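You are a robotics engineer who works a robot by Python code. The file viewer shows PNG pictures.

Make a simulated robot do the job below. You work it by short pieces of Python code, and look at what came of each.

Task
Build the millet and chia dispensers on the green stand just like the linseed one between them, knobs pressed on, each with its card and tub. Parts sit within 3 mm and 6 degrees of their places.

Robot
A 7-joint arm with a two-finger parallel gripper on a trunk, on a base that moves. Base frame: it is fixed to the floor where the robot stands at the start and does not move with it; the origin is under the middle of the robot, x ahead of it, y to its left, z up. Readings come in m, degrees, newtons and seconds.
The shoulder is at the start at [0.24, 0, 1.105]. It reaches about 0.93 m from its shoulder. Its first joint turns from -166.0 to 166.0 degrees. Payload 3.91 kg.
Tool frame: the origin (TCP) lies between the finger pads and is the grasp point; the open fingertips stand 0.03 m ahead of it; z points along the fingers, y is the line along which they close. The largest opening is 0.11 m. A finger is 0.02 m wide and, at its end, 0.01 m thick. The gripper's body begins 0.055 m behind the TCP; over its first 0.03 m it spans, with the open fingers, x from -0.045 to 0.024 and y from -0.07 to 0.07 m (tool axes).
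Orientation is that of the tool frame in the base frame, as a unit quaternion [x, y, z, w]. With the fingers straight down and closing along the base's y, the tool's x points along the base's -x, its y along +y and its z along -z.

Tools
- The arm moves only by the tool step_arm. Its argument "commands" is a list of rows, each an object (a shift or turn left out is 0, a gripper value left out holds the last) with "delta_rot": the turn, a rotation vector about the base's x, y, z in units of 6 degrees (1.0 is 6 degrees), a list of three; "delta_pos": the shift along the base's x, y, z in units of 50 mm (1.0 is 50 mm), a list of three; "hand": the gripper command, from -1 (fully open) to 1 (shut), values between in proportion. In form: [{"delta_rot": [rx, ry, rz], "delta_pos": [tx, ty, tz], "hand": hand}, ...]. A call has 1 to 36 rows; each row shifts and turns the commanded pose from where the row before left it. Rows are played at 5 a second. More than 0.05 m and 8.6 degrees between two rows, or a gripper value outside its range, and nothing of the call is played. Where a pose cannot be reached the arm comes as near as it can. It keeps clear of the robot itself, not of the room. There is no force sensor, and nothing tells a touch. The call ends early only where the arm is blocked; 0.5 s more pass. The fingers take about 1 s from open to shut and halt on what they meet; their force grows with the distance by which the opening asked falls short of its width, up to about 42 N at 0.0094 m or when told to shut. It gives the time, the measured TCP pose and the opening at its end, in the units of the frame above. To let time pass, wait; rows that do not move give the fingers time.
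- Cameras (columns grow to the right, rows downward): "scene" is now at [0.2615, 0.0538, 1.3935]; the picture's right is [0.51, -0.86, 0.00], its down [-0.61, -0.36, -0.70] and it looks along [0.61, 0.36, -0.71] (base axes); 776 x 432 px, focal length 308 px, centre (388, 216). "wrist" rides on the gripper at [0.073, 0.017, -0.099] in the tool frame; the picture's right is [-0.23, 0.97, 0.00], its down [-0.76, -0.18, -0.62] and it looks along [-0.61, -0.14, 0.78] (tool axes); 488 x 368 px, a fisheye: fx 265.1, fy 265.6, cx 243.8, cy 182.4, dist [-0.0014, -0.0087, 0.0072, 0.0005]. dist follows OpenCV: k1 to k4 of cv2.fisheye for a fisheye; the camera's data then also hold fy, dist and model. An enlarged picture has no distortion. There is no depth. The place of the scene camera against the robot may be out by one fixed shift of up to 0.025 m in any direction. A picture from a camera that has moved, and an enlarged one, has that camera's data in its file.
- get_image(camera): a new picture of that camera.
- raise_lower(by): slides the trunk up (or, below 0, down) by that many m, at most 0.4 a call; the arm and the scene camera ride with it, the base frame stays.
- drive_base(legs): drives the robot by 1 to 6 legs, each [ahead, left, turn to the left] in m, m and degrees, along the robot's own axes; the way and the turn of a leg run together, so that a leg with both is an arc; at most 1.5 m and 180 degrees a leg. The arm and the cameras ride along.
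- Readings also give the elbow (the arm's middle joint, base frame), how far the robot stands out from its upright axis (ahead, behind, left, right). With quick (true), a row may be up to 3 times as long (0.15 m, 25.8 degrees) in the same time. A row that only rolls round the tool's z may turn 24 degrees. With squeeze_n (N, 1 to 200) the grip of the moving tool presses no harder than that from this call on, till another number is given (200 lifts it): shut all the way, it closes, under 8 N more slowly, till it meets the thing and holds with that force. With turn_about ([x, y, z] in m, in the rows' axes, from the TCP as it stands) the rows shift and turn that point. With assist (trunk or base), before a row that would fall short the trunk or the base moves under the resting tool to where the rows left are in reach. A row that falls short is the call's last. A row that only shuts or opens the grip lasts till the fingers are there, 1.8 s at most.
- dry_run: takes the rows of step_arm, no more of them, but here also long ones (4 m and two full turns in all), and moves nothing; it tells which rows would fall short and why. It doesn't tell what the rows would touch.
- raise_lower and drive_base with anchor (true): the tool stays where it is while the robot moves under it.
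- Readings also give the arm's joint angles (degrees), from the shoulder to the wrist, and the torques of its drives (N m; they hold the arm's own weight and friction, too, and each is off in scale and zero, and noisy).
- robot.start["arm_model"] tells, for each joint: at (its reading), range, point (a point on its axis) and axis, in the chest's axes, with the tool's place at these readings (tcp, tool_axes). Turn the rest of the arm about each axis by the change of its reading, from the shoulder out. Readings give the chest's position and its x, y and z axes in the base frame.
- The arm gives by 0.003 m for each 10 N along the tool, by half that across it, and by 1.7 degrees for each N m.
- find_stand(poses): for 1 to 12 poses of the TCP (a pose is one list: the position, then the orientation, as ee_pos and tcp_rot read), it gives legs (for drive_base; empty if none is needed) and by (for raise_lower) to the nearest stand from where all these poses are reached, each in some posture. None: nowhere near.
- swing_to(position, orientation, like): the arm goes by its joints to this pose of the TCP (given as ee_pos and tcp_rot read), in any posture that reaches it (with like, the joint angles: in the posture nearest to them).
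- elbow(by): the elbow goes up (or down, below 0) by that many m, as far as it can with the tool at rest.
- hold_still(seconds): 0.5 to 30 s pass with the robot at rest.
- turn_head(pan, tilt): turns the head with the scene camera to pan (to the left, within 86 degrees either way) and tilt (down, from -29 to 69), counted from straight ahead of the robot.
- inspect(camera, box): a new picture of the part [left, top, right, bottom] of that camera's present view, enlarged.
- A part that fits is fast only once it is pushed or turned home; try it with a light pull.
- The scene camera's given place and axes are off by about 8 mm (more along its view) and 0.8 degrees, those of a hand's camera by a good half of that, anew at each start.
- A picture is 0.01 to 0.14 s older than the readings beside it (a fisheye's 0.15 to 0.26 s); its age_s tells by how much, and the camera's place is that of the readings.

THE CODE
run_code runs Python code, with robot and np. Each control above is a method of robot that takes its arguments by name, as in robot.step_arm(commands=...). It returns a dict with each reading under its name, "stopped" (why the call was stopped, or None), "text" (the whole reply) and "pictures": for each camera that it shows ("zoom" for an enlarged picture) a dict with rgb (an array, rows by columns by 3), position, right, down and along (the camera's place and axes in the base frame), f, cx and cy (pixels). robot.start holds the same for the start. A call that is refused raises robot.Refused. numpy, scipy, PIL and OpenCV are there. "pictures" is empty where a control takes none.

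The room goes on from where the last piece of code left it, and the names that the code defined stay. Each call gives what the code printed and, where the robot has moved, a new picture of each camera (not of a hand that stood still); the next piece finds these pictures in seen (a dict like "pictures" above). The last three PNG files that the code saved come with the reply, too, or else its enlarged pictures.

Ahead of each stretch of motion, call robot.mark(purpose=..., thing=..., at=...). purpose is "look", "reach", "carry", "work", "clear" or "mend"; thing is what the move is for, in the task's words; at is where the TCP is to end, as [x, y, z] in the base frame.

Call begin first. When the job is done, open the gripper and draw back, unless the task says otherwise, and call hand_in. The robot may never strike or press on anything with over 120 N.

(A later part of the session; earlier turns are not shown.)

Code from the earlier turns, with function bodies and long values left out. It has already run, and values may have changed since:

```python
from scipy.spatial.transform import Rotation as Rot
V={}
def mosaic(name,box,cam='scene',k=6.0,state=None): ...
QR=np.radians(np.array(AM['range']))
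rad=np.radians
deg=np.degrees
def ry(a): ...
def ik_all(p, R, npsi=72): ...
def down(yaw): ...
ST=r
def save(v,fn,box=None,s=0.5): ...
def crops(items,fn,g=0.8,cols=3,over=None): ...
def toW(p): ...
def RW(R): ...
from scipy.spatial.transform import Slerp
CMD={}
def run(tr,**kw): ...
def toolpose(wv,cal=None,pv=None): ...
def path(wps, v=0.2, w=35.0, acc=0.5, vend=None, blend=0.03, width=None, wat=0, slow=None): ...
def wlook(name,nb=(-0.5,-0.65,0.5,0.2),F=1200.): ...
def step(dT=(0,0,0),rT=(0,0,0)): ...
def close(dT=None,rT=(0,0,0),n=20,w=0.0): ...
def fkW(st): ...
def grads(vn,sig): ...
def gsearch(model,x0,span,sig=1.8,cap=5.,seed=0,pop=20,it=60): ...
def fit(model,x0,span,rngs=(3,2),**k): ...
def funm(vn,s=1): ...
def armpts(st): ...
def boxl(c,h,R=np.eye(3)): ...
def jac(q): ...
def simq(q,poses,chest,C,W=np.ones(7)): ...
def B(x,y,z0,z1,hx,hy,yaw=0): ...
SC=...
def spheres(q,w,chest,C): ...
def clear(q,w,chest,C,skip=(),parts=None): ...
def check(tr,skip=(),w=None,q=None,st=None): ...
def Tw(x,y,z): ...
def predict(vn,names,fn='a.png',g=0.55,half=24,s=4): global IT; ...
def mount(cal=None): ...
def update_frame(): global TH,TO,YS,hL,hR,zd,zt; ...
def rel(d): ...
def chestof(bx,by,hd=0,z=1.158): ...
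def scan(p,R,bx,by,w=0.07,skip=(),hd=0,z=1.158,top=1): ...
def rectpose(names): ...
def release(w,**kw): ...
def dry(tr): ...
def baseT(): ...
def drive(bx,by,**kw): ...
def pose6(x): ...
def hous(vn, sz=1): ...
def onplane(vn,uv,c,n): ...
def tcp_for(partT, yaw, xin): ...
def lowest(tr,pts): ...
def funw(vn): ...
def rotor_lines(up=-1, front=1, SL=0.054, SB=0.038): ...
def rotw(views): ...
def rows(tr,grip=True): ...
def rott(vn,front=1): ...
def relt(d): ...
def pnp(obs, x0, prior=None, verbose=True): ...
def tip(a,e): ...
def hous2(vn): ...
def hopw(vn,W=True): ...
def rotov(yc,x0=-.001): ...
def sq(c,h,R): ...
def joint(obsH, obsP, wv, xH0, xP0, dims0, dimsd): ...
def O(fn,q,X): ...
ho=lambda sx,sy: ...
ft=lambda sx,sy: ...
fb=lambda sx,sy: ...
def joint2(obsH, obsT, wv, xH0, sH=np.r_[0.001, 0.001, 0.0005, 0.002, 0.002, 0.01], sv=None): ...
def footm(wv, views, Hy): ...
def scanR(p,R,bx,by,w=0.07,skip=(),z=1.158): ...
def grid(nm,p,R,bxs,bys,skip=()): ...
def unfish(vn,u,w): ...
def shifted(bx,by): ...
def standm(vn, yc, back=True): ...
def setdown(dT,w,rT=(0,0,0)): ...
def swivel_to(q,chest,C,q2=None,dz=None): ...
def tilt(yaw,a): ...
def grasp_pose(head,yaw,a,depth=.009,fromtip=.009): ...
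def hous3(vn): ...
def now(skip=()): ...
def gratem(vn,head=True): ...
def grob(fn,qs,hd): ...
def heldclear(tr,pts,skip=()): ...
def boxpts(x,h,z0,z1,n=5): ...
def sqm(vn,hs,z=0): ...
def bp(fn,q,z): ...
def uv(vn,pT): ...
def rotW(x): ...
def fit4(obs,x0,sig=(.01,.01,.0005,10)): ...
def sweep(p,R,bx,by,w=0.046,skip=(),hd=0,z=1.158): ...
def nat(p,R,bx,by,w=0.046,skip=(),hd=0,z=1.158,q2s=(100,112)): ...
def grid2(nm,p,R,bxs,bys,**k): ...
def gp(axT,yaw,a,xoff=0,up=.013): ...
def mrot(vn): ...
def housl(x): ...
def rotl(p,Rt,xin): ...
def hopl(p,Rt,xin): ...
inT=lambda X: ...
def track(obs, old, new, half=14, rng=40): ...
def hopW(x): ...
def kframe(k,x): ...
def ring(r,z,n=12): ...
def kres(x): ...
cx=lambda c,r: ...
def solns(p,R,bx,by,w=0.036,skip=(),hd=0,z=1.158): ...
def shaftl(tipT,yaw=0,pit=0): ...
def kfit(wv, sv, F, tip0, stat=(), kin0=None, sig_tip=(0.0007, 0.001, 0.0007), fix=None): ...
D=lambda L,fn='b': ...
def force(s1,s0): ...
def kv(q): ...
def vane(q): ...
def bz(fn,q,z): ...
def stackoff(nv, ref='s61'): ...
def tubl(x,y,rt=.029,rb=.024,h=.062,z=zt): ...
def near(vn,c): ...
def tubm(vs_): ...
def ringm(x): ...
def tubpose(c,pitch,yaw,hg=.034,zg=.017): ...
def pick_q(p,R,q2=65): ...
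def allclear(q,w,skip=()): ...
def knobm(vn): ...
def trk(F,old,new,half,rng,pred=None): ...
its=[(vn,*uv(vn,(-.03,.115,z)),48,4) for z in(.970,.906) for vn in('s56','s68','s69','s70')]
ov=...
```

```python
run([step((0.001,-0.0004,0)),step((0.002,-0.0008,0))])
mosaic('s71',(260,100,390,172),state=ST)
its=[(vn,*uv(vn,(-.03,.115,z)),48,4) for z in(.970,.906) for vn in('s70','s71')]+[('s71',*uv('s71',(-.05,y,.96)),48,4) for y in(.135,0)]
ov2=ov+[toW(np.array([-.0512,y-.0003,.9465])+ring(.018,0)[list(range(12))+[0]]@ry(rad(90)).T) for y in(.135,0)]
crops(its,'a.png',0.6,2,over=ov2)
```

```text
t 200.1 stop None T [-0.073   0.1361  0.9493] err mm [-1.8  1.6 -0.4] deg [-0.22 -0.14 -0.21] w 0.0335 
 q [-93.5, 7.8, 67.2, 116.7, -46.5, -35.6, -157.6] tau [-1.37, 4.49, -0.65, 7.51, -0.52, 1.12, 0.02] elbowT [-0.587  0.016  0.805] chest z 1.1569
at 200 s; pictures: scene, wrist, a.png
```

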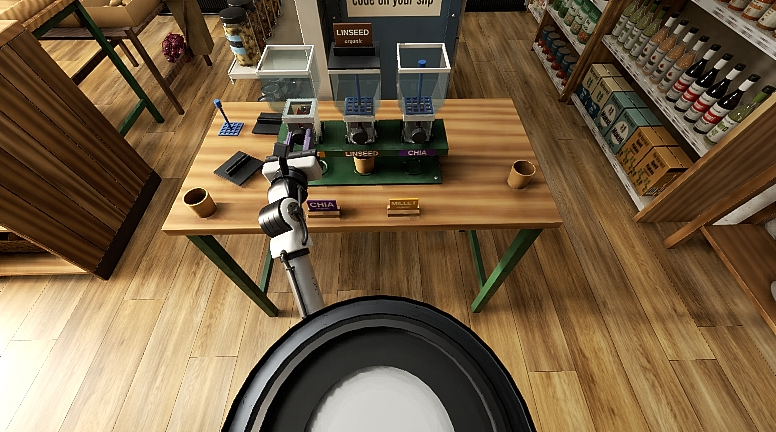

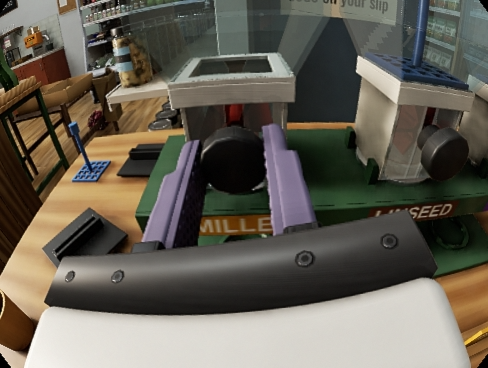

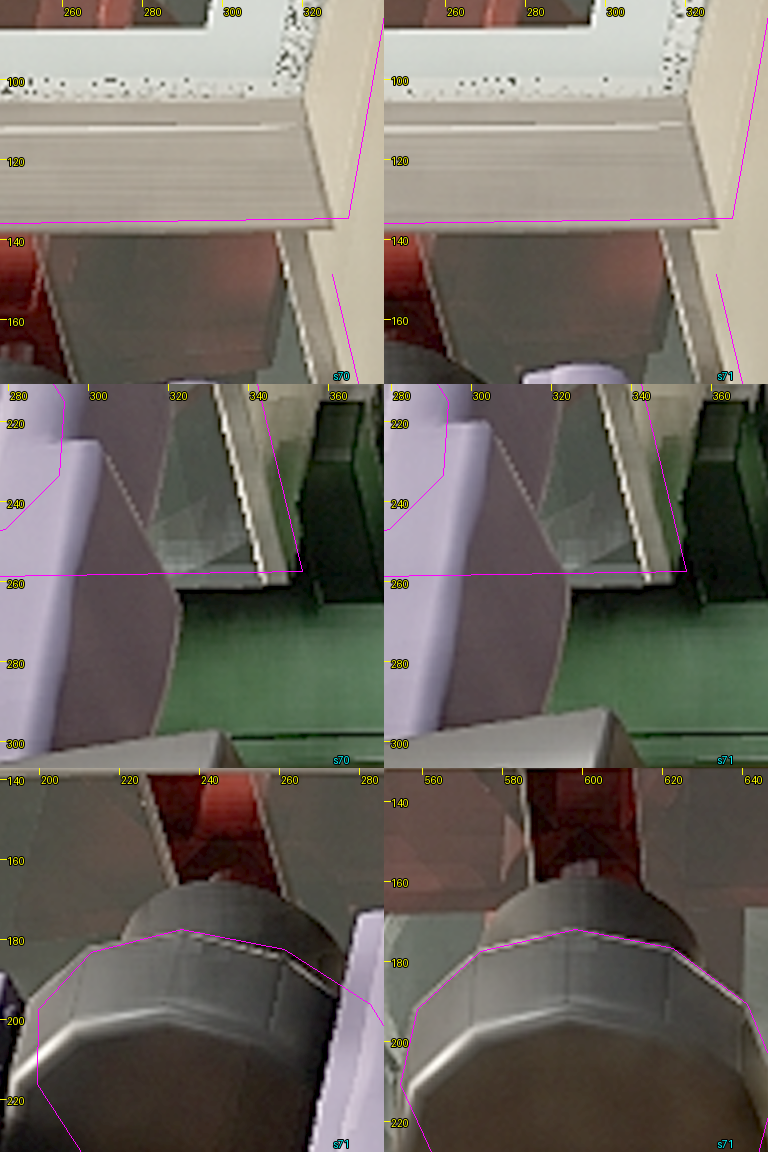

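```python
run([step((0.0008,-0.0009,0)),step((0.0016,-0.0018,0))])
mosaic('s72',(260,100,390,172),state=ST)
its=[(vn,*uv(vn,(-.03,.115,z)),48,4) for z in(.970,.906) for vn in('s71','s72')]+[('s72',*uv('s72',(-.05,y,.96)),48,4) for y in(.135,0)]
crops(its,'b.png',0.6,2,over=ov2)
```

```text
t 200.9 stop None T [-0.0709  0.1346  0.9509] err mm [-1.3  1.9  1.2] deg [-0.22 -0.14 -0.21] w 0.0335 
 q [-92.8, 8.2, 67.0, 116.5, -45.7, -35.1, -158.6] tau [-0.81, 4.06, -0.19, 7.91, -0.56, 0.94, 0.04] elbowT [-0.585  0.019  0.802] chest z 1.1569
at 201 s; pictures: scene, wrist, b.png
```

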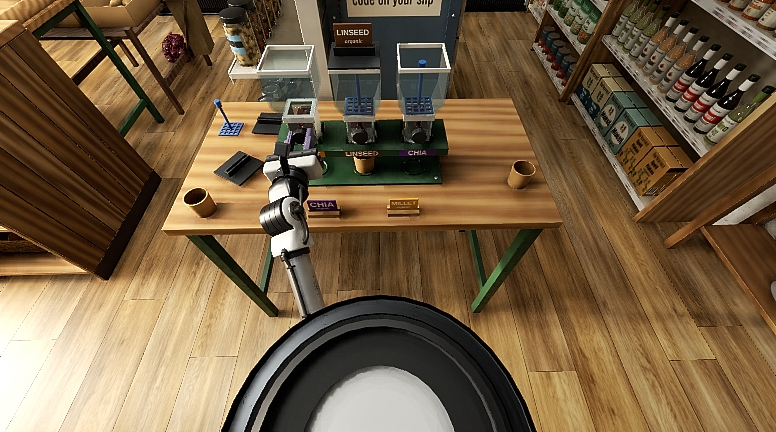

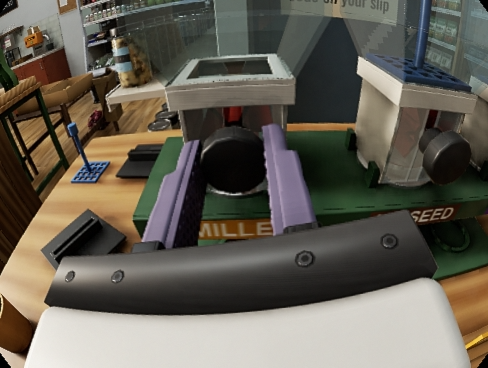

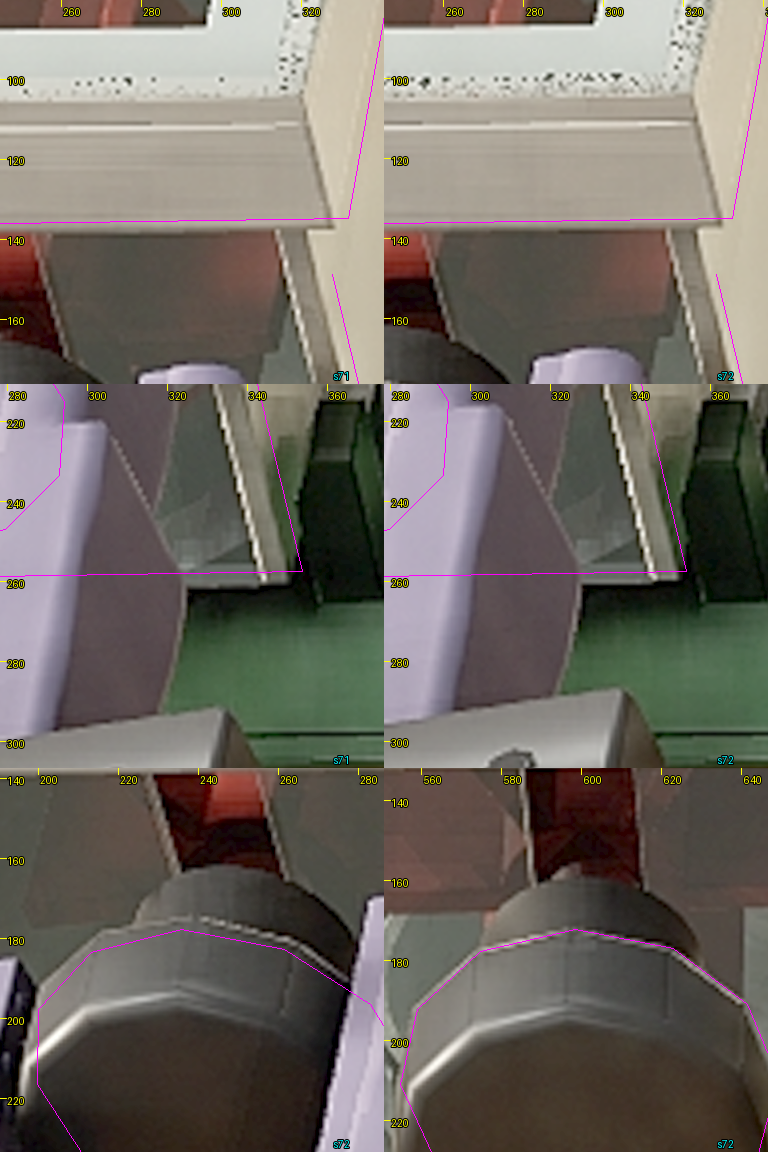

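```python
SC['knobM']=B(-0.05,0.135,0.928,0.965,0.015,0.018)
def solL(p,R,bx,by,w=.04,skip=()):
    chest,C=chestof(bx,by,-1.5); out=[]
    for q,e in ik_all(C.T@(Tw(*p)-chest),C.T@RW(R),48):
        if np.minimum(q-QR[:,0],QR[:,1]-q).min()<rad(3) or q[1]<rad(50) or q[2]<0 or q[0]<rad(-115) or q[5]>0 or q[3]<rad(20): continue
        c=clear(q,w,chest,C,skip); out.append((deg(q).round(0).astype(int).tolist(),c['arm'][0],c['hand'][0]))
    out.sort(key=lambda o:o[0][1]); return out
G=(-0.63,0.08); hd1=np.array([0.1844,0.4263,0.882])
def gpT(head,yaw,a,depth=.007,fromtip=.006):
    R=tilt(yaw,a); return np.array(head)-[0,0,depth]-R[:,2]*(.03-fromtip),R
for nm,(p,R),sk in[('grate pick',gpT(hd1,85.8,-10),('grate1',)),('grate carry',gpT((0,.135,1.225),90,-10),()),('grate place',gpT((0,.135,1.088),90,-10),('hopM',)),
   ('lid1',((0.197,0.297,.825),down(85)),('lid1',)),('lid2',((0.007,0.348,.825),down(60)),('lid2',)),('lidC',((0,-.135,1.138),down(90)),('hopC',)),('lidM',((0,.135,1.138),down(90)),('hopM',)),('lid over',((-0.02,0,1.25),down(90)),())]:
    S=solL(p,R,*G,skip=sk); print(nm,len(S)); 
    for s_ in S[::max(1,len(S)//3)]: print('    ',s_)
pg,Rg=gpT(hd1,85.8,-10); Rg=RW(Rg); sl=Slerp([0,1],Rot.from_matrix([CMD['R'],Rg]))
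C0=dict(CMD); CMD['w']=0.046
tr=path([(rel((-0.055,0,0)),None),(Tw(-0.16,0.2,0.97),sl(.3).as_matrix()),(Tw(-0.12,0.335,1.0),Rg)],v=0.2,w=40,blend=0.025); Q=check(tr,skip=('knobM',)); print(deg(Q[::3]).round(0)); dry(tr); CMD.update(C0)
```

```text
grate pick 19
     ([-37, 65, 4, 40, -12, -111, -56], 0.048, 0.099)
     ([-52, 72, 52, 40, -58, -103, -69], 0.109, 0.099)
     ([-56, 87, 95, 40, -101, -88, -71], 0.124, 0.099)
     ([-49, 100, 138, 40, -145, -75, -63], 0.123, 0.099)
grate carry 3
     ([-71, 106, 57, 105, -123, -108, -139], 0.205, 0.166)
     ([-74, 111, 61, 105, -127, -103, -136], 0.205, 0.166)
     ([-77, 116, 64, 105, -131, -99, -132], 0.205, 0.166)
grate place 7
     ([-70, 84, 62, 118, -105, -110, -143], 0.104, 0.055)
     ([-75, 95, 70, 118, -112, -98, -139], 0.104, 0.055)
     ([-79, 108, 77, 118, -119, -86, -134], 0.104, 0.055)
     ([-81, 120, 83, 118, -128, -75, -126], 0.104, 0.055)
lid1 16
     ([-42, 50, 38, 67, -30, -108, -80], 0.024, 0.072)
     ([-55, 67, 76, 67, -64, -93, -94], 0.094, 0.072)
     ([-55, 88, 108, 67, -95, -73, -98], 0.098, 0.072)
     ([-43, 105, 141, 67, -131, -54, -89], 0.086, 0.072)
lid2 13
     ([-89, 53, 80, 104, -55, -107, -67], 0.083, 0.06)
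     ([-90, 77, 99, 104, -75, -85, -77], 0.107, 0.06)
     ([-83, 99, 117, 104, -93, -62, -80], 0.107, 0.06)
     ([-67, 117, 141, 104, -117, -39, -72], 0.107, 0.06)
lidC 1
     ([-34, 118, 81, 108, -119, -89, -168], 0.105, 0.065)
lidM 4
     ([-69, 97, 65, 117, -109, -108, -144], 0.105, 0.066)
     ([-72, 103, 68, 117, -112, -102, -142], 0.105, 0.066)
     ([-74, 109, 72, 117, -116, -96, -139], 0.105, 0.066)
     ([-76, 115, 75, 117, -119, -91, -136], 0.105, 0.066)
lid over 2
     ([-51, 111, 58, 108, -123, -111, -162], 0.182, 0.141)
     ([-54, 117, 61, 108, -126, -106, -158], 0.182, 0.141)
19 rows; clear {'finger': (0.019, 'finger', 'houM', 0), 'hand': (0.071, 'body', 'cardC', 0), 'arm': (0.094, 'flange', 'cardC', 0)} 
 q end [ -70.   82.   68.   62.  -82. -107.  -78.] limit margin [62. 42. 79. 23. 76.  8. 16.]
[[ -95.    5.   68.  118.  -46.  -37. -156.]
 [-102.    5.   63.  123.  -59.  -58. -142.]
 [-100.   28.   60.  116.  -74.  -71. -136.]
 [ -92.   47.   57.  103.  -85.  -81. -124.]
 [ -84.   62.   58.   88.  -88.  -93. -110.]
 [ -76.   75.   63.   72.  -86. -103.  -92.]
 [ -70.   82.   68.   62.  -82. -107.  -78.]]
['every row is in reach']
at 201 s; pictures: scene, wrist
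```

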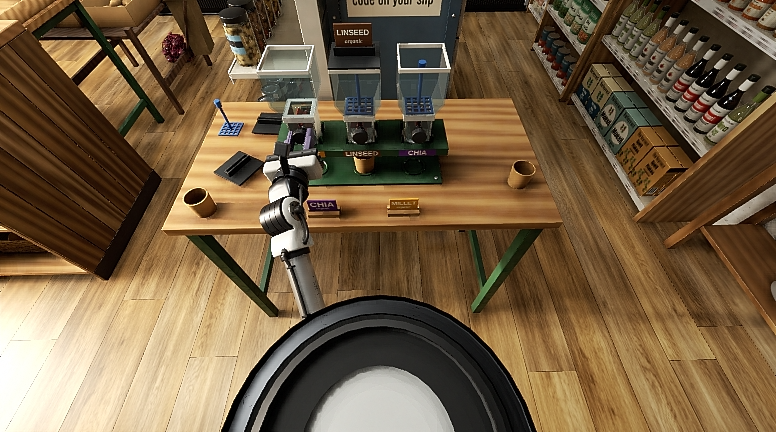

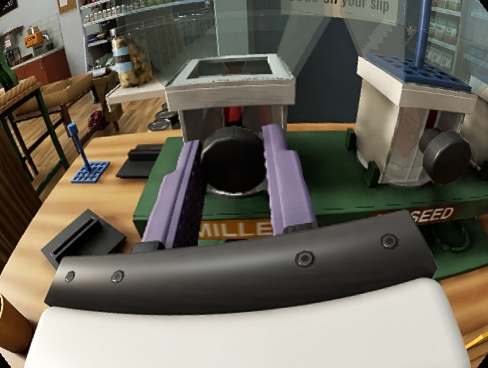

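```python
robot.mark(purpose='clear',thing='knob for the millet dispenser',at=[float(x) for x in rel((-0.055,0,0))])
release(0.048,squeeze_n=20); print(ST['grip_width'])
sl=Slerp([0,1],Rot.from_matrix([CMD['R'],Rg]))
tr=path([(rel((-0.055,0,0)),None),(Tw(-0.16,0.2,0.97),sl(.3).as_matrix()),(Tw(-0.11,0.33,1.0),Rg)],v=0.2,w=40,blend=0.025,width=0.04,wat=0.3)
robot.mark(purpose='reach',thing='grate for the millet dispenser',at=[float(x) for x in Tw(*pg)])
run(tr); print(now())
mosaic('s73',(245,35,460,172),state=ST); save(V['s73'],'a.png',s=1.2)
wlook('w73',nb=(-1.1,-0.8,0.9,0.3)); save(V['w73'],'b.png',s=.65)
```

```text
0.0477
t 206.0 stop None T [-0.1104  0.3306  1.0008] err mm [-0.4  0.6  0.8] deg [ 0.05  0.36 -0.15] w 0.0396 
 q [-69.4, 84.2, 71.6, 60.6, -85.7, -105.4, -78.3] tau [-1.51, 20.17, -6.92, 1.71, -0.18, 0.06, -0.05] elbowT [-0.448  0.273  1.131] chest z 1.1552
{'finger': (0.127, 'finger', 'deck'), 'hand': (0.101, 'cam', 'hopM'), 'arm': (0.141, 'flange', 'hopM')}
w73 tool T [-0.1115  0.3303  1.0003] vs cmd [-1.5  0.3  0.3] [ 0.02  0.26 -0.08]
at 206 s; pictures: scene, wrist, a.png, b.png
```

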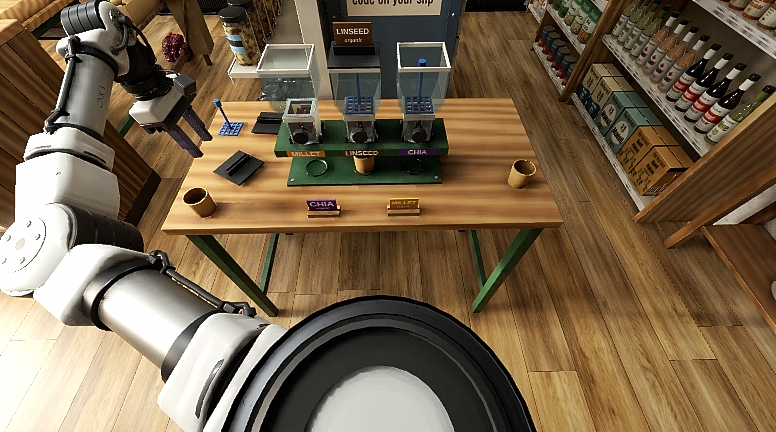

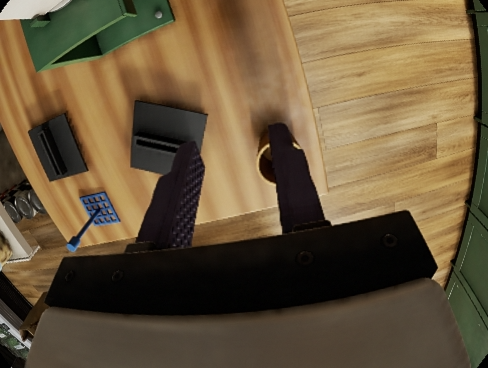

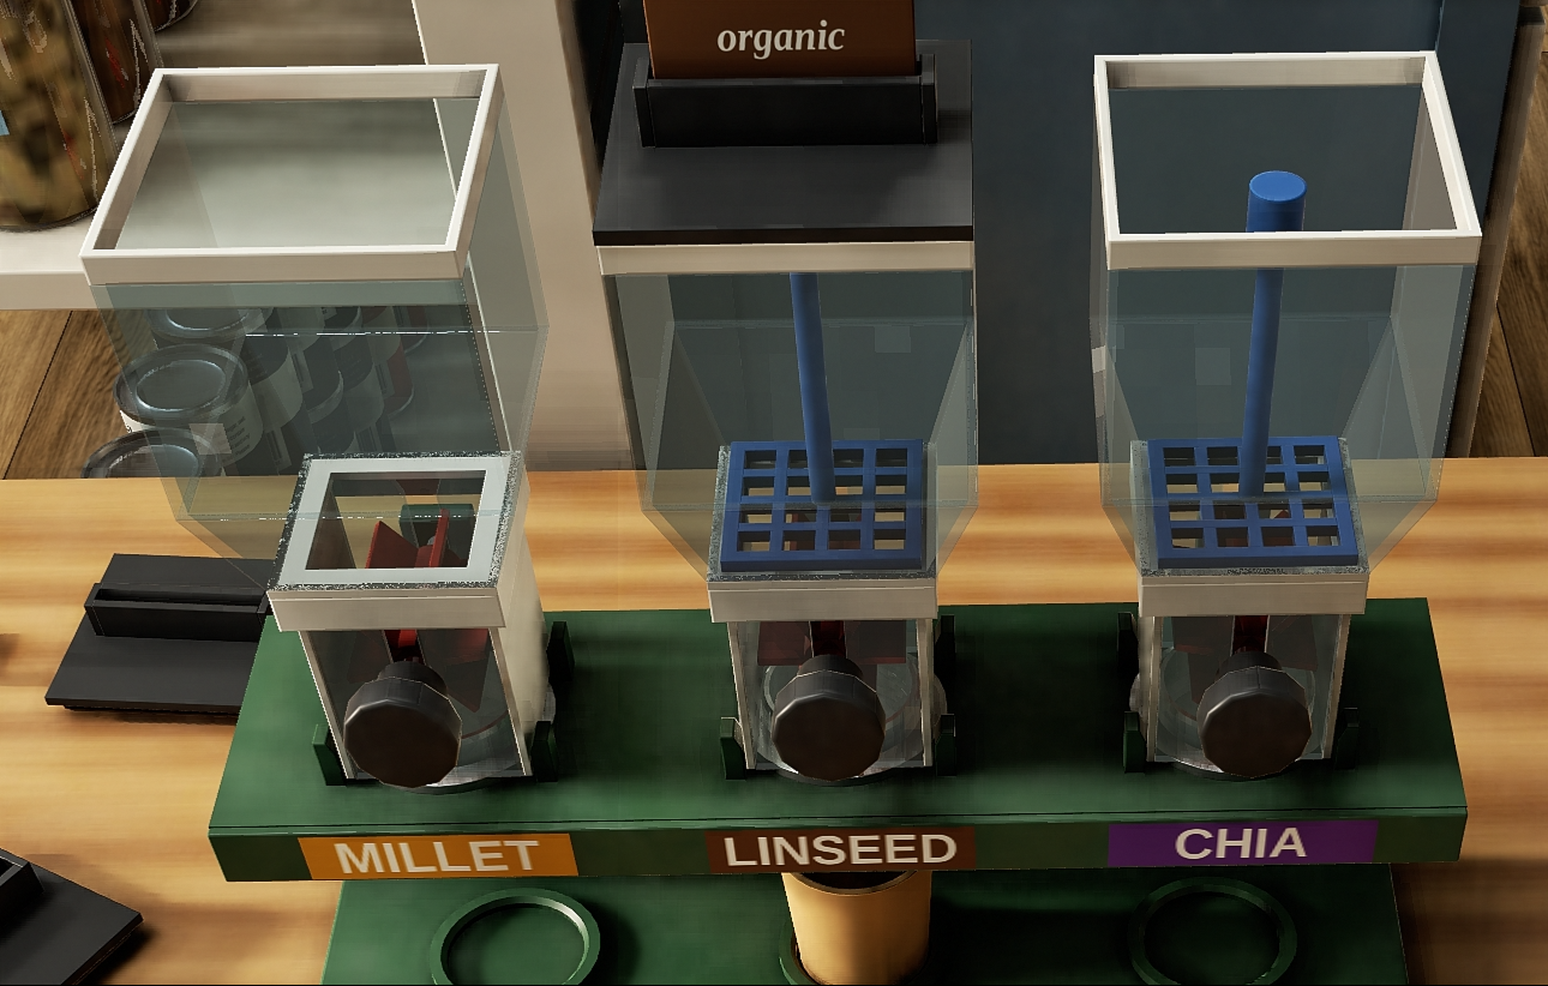

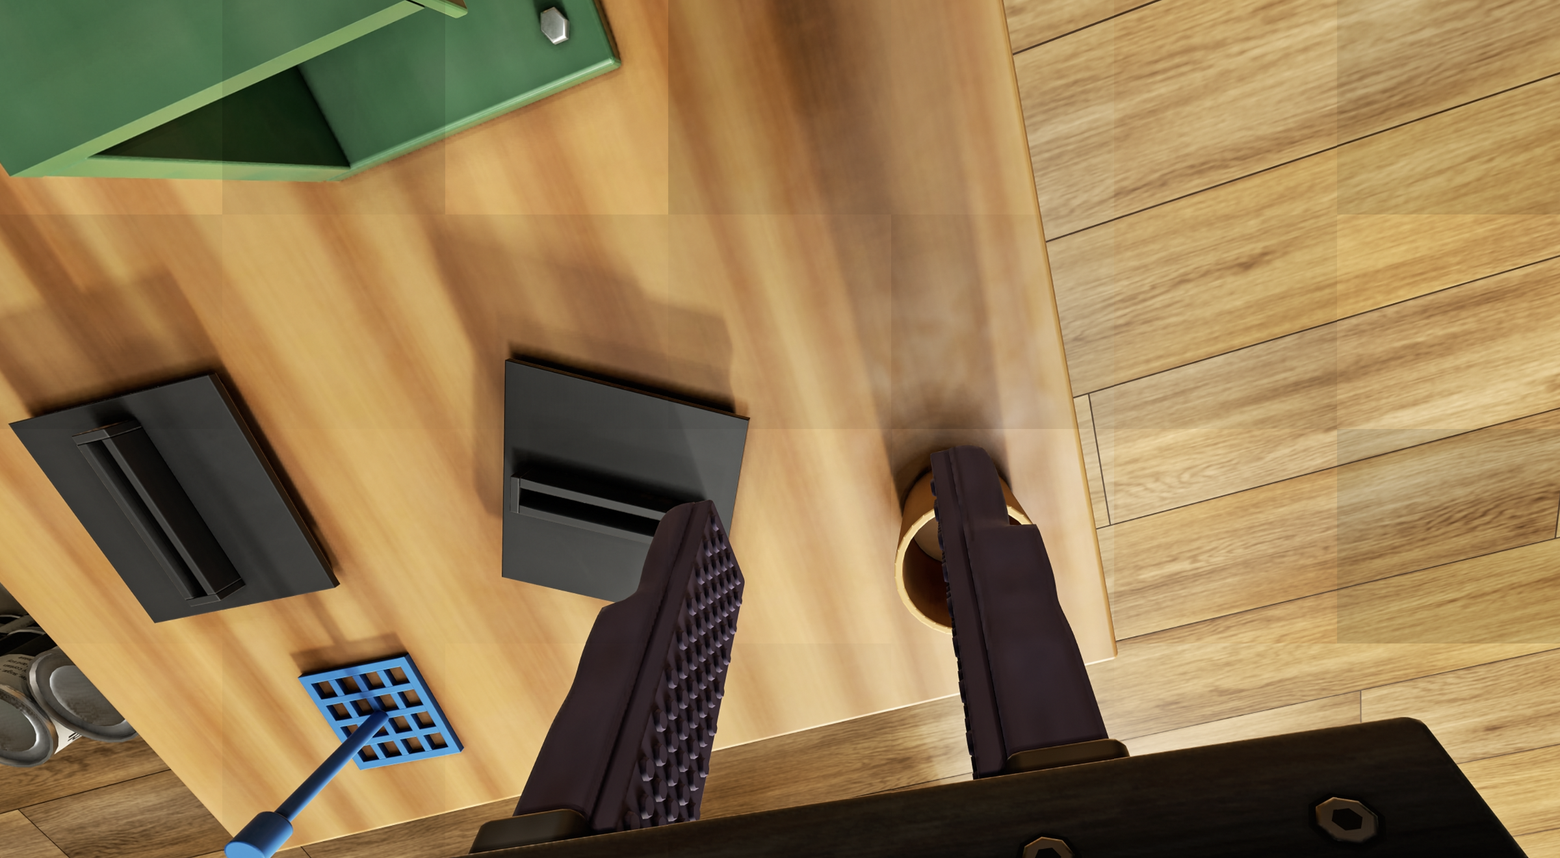

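```python
drive(-0.63,0.08); print(now())
mosaic('s74',(170,60,560,290),state=ST); save(V['s74'],'a.png',s=1600/V['s74']['rgb'].shape[1])
wlook('w74',nb=(-0.7,-0.9,0.9,0.3)); save(V['w74'],'b.png',s=.75)
xg=fit(gratem('s39'),[0.1844,0.4263,0.882,-4.2],[.003,.003,.0005,2]); xg2=fit(gratem('s40'),[0.1844,0.4263,0.882,-4.2],[.003,.003,.0005,2])
```

```text
base [-0.6288  0.0784 -1.5859]
t 208.1 stop None T [0.1102 0.4524 1.0011] err mm [0. 0. 0.] deg [0. 0. 0.] w 0.0396 
 q [-69.3, 84.2, 71.5, 60.4, -85.6, -105.4, -78.3] tau [-1.37, 20.69, -6.78, 1.59, -0.27, 0.02, -0.03] elbowT [-0.226  0.393  1.129] chest z 1.1552
{'finger': (0.093, 'finger', 'grate1'), 'hand': (0.169, 'body', 'grate1'), 'arm': (0.198, 'wrist', 'shelf')}
w74 tool T [0.1093 0.4521 1.0001] vs cmd [-0.9 -0.3 -1. ] [-0.02 -0.05  0.01]
score 0.95 {'s39': (0.78, 0.51)} [ 0.1859  0.4269  0.8803 -4.1781]
score 0.97 {'s40': (1.03, 0.49)} [ 0.1837  0.4256  0.8821 -3.0968]
at 208 s; pictures: scene, wrist, a.png, b.png
```

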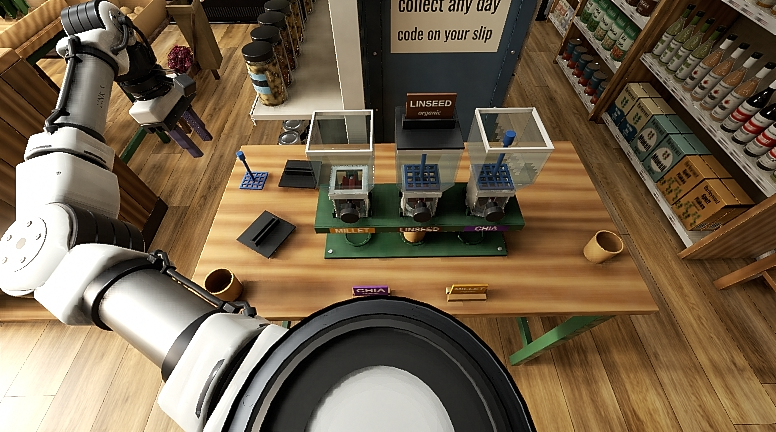

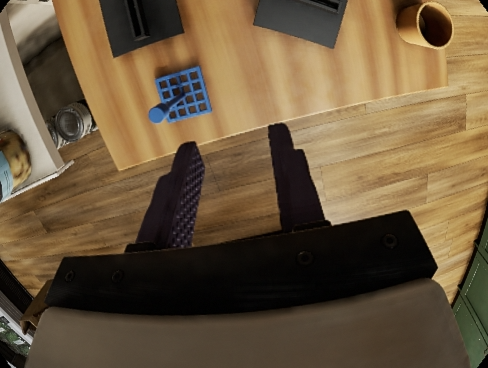

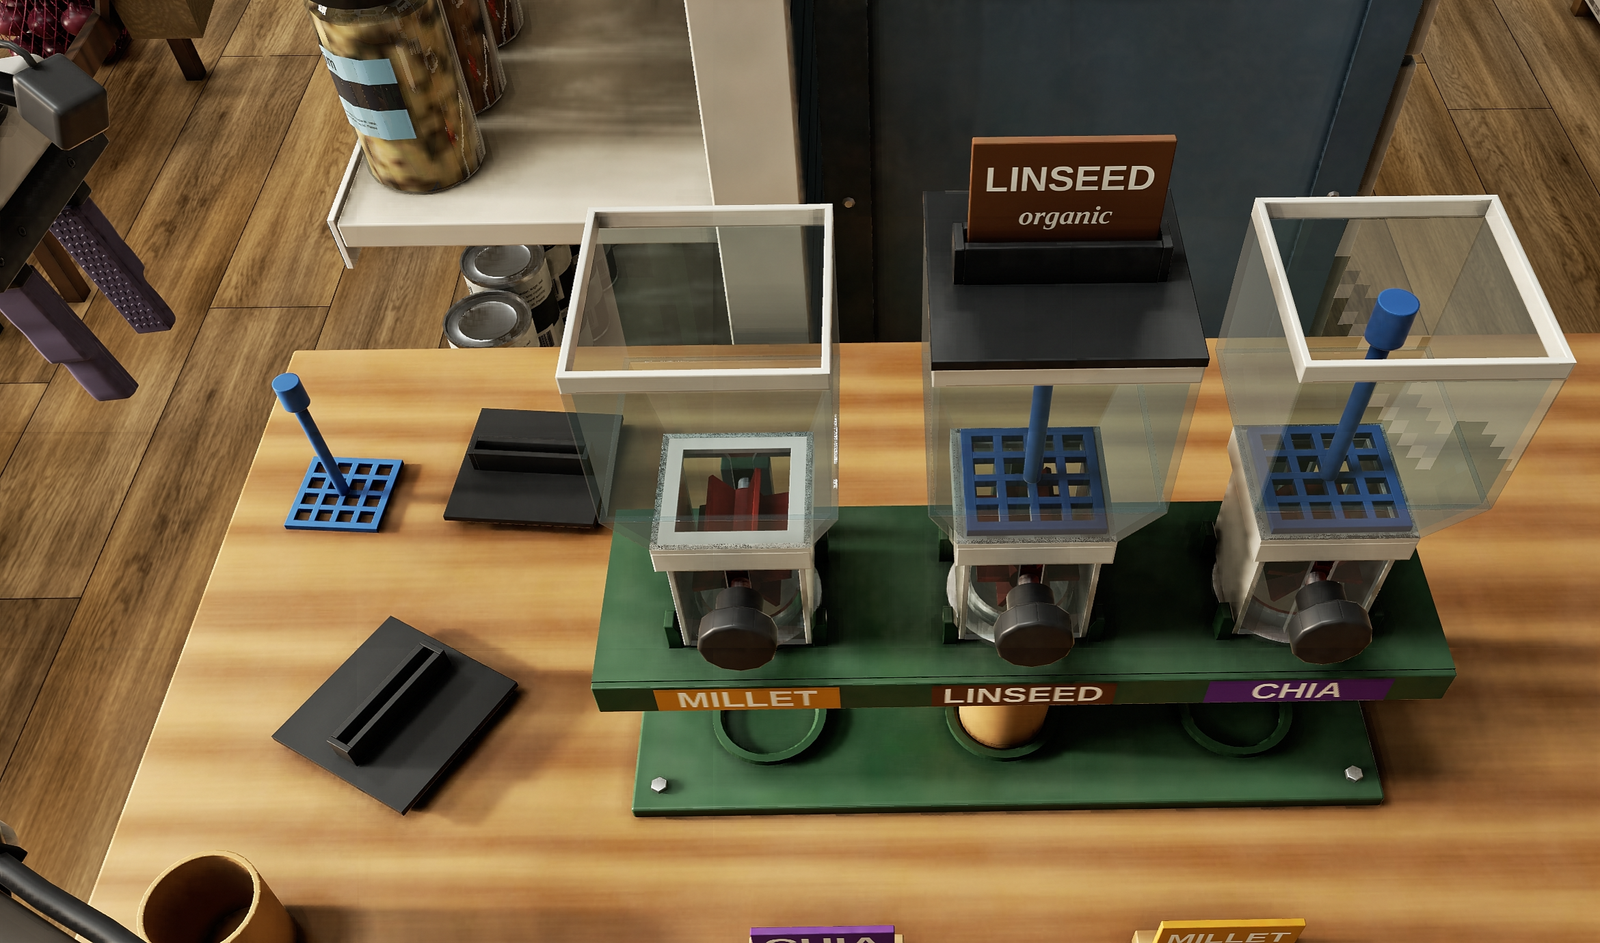

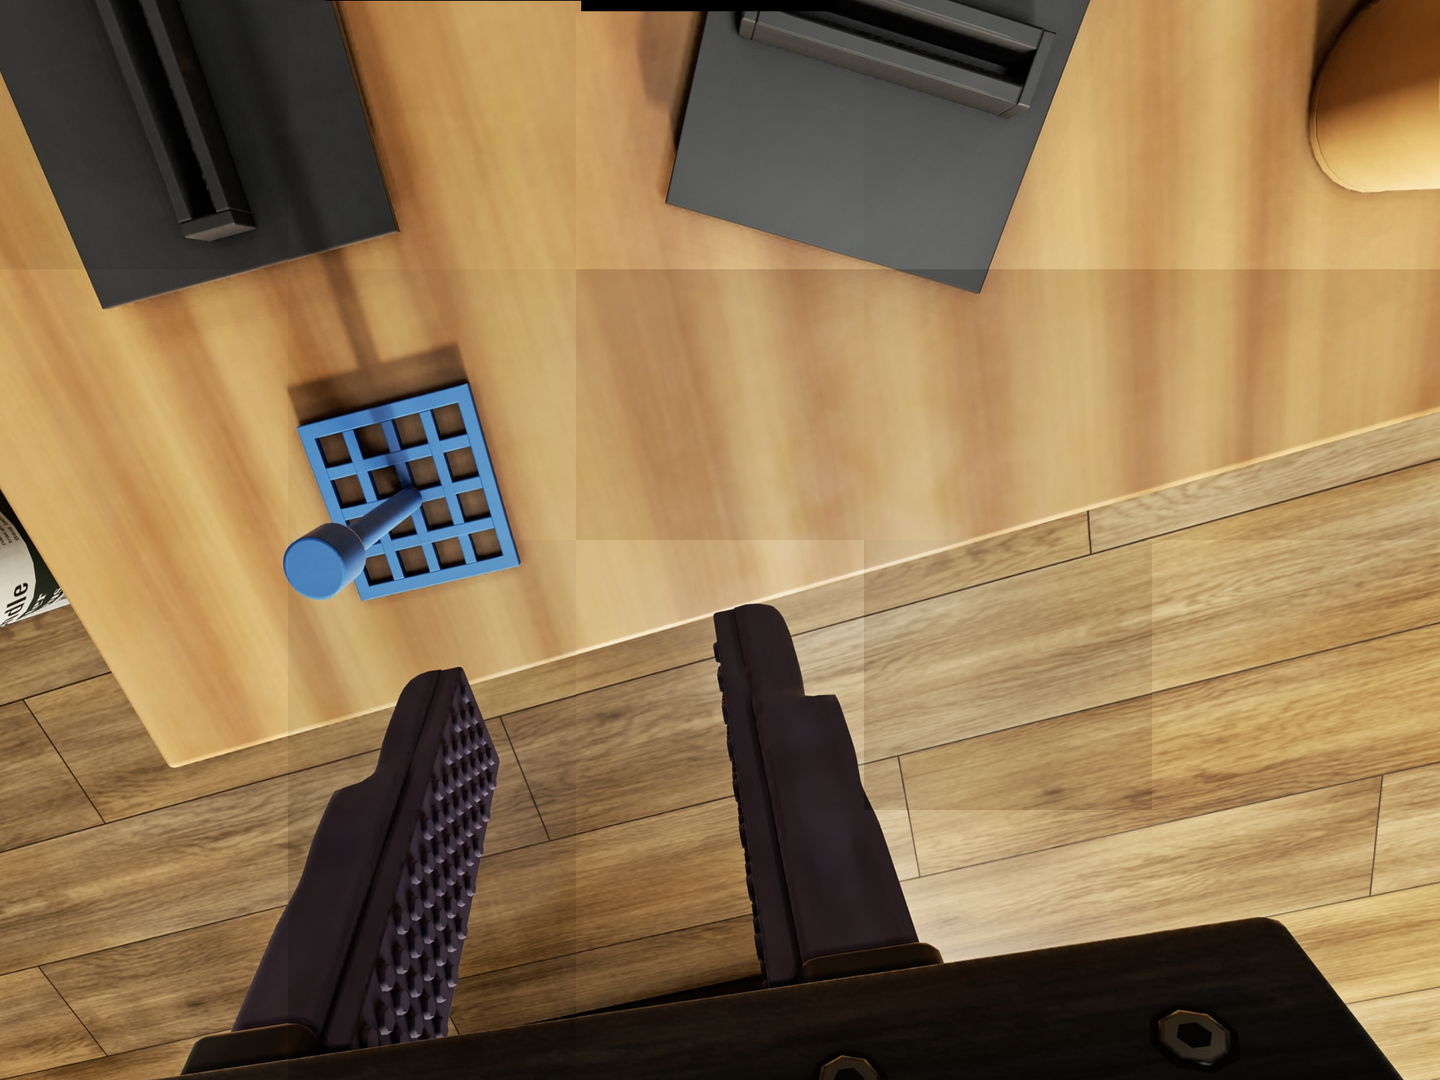

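```python
xg=fit(gratem('w74'),[0.1844,0.4263,0.882,-4.2],[.004,.004,.0005,2]); xg2=fit(gratem('s74'),[0.1844,0.4263,0.882,-4.2],[.003,.003,.0005,2])
hd1=np.array([0.1848,0.4265,0.882]); yg=-4.0
pg,Rg=gpT(hd1,90+yg,-10); Rg=RW(Rg)
tr=path([(Tw(pg[0]-.004,pg[1]+.006,0.95),Rg),(Tw(pg[0],pg[1],pg[2]+.025),Rg),(Tw(*pg),Rg)],v=0.16,blend=0.02,slow=(0.02,0.05)); Q=check(tr,skip=('grate1',))
if np.abs(xg[:2]-hd1[:2]).max()<0.003 and dry(tr):
    run(tr)
    wlook('w75',nb=(-0.45,-0.75,0.45,0.2))
    x=fit(gratem('w75'),[*hd1,yg],[.004,.004,.002,2]); p,Rt=toolpose('w75')
    print('head in tool',((toW(x[:3])-p)@Rt).round(4),'wanted',((toW(hd1)-Tw(*pg))@Rg).round(4))
    crops([('w75',540,560,540,1)],'a.png',0.7,1,over=[l for _,l in gratem('w75')(x)])
```

```text
score 0.9 {'w74': (9.0, 0.45)} [ 0.185   0.426   0.8831 -3.9702]
score 0.96 {'s74': (1.03, 0.5)} [ 0.1836  0.4259  0.8823 -3.1158]
8 rows; clear {'finger': (0.09, 'finger', 'table', 7), 'hand': (0.098, 'body', 'shelf', 6), 'arm': (0.118, 'upper', 'hopM', 7)} 
 q end [-54.  80.  75.  38. -82. -95. -70.] limit margin [96. 40. 72. 36. 79. 10. 94.]
['every row is in reach']
t 210.1 stop None T [0.1838 0.4302 0.8972] err mm [-1.3 -0.4 -1.4] deg [ 0.22 -0.05 -0.06] w 0.0396 
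 q [-54.0, 79.2, 72.6, 38.6, -79.0, -95.3, -70.5] tau [-1.06, 22.51, -4.44, 2.6, -0.18, 0.06, -0.05] elbowT [-0.149  0.335  1.098] chest z 1.1553
w75 tool T [0.1843 0.4318 0.8968] vs cmd [-0.8  1.1 -1.8] [ 0.18 -0.12  0.03]
score 0.82 {'w75': (1.87, 0.43)} [ 0.1857  0.4272  0.8823 -4.0271]
head in tool [ 0.0019 -0.0017  0.0151] wanted [0.0012 0.     0.0171]
at 210 s; pictures: scene, wrist, a.png
```

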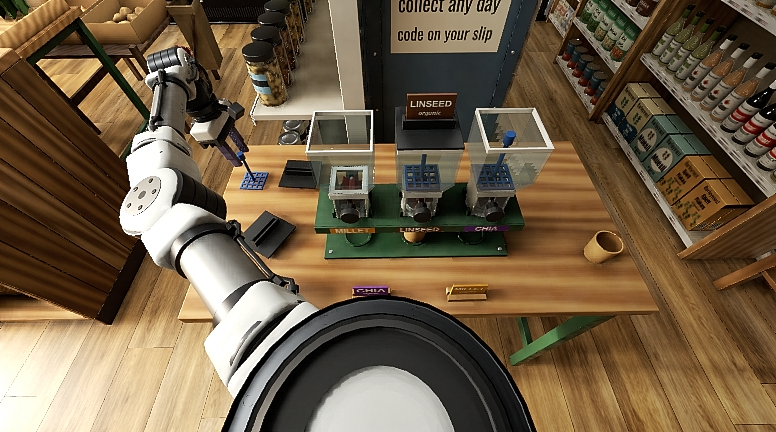

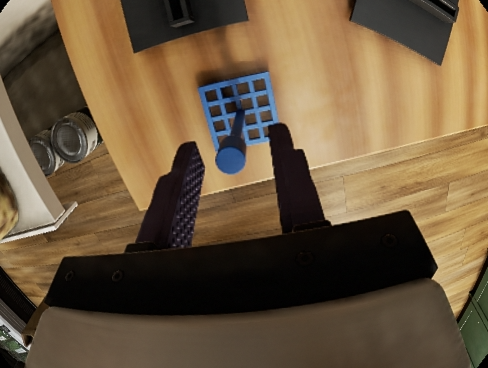

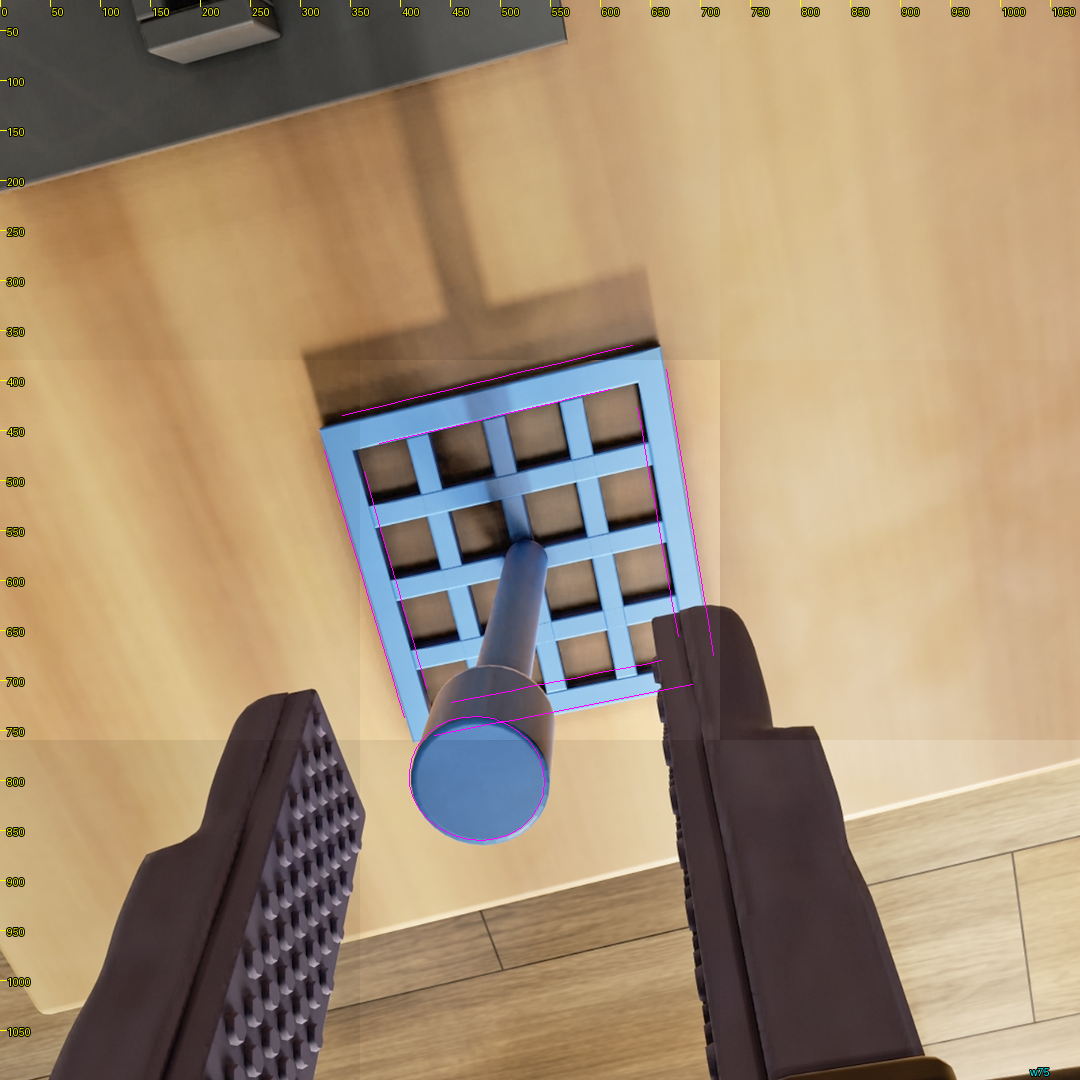

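```python
close(dT=(0.0013,0,0),n=20)
wlook('w76',nb=(-0.45,-0.75,0.45,0.2)); crops([('w76',540,600,300,2.5)],'a.png',0.7,1)
```

```text
t 212.6 stop None T [0.1856 0.4313 0.8979] err mm [-0.8  0.6 -0.7] deg [ 0.2  -0.21 -0.05] w 0.0146 
 q [-53.5, 79.3, 72.5, 37.7, -79.0, -95.2, -70.1] tau [-1.02, 22.86, -4.53, 2.44, -0.3, 0.0, -0.05] elbowT [-0.149  0.331  1.1  ] chest z 1.1553
w76 tool T [0.1855 0.4305 0.8974] vs cmd [-0.8 -0.2 -1.3] [ 0.19 -0.21 -0.14]
at 213 s; pictures: scene, wrist, a.png
```

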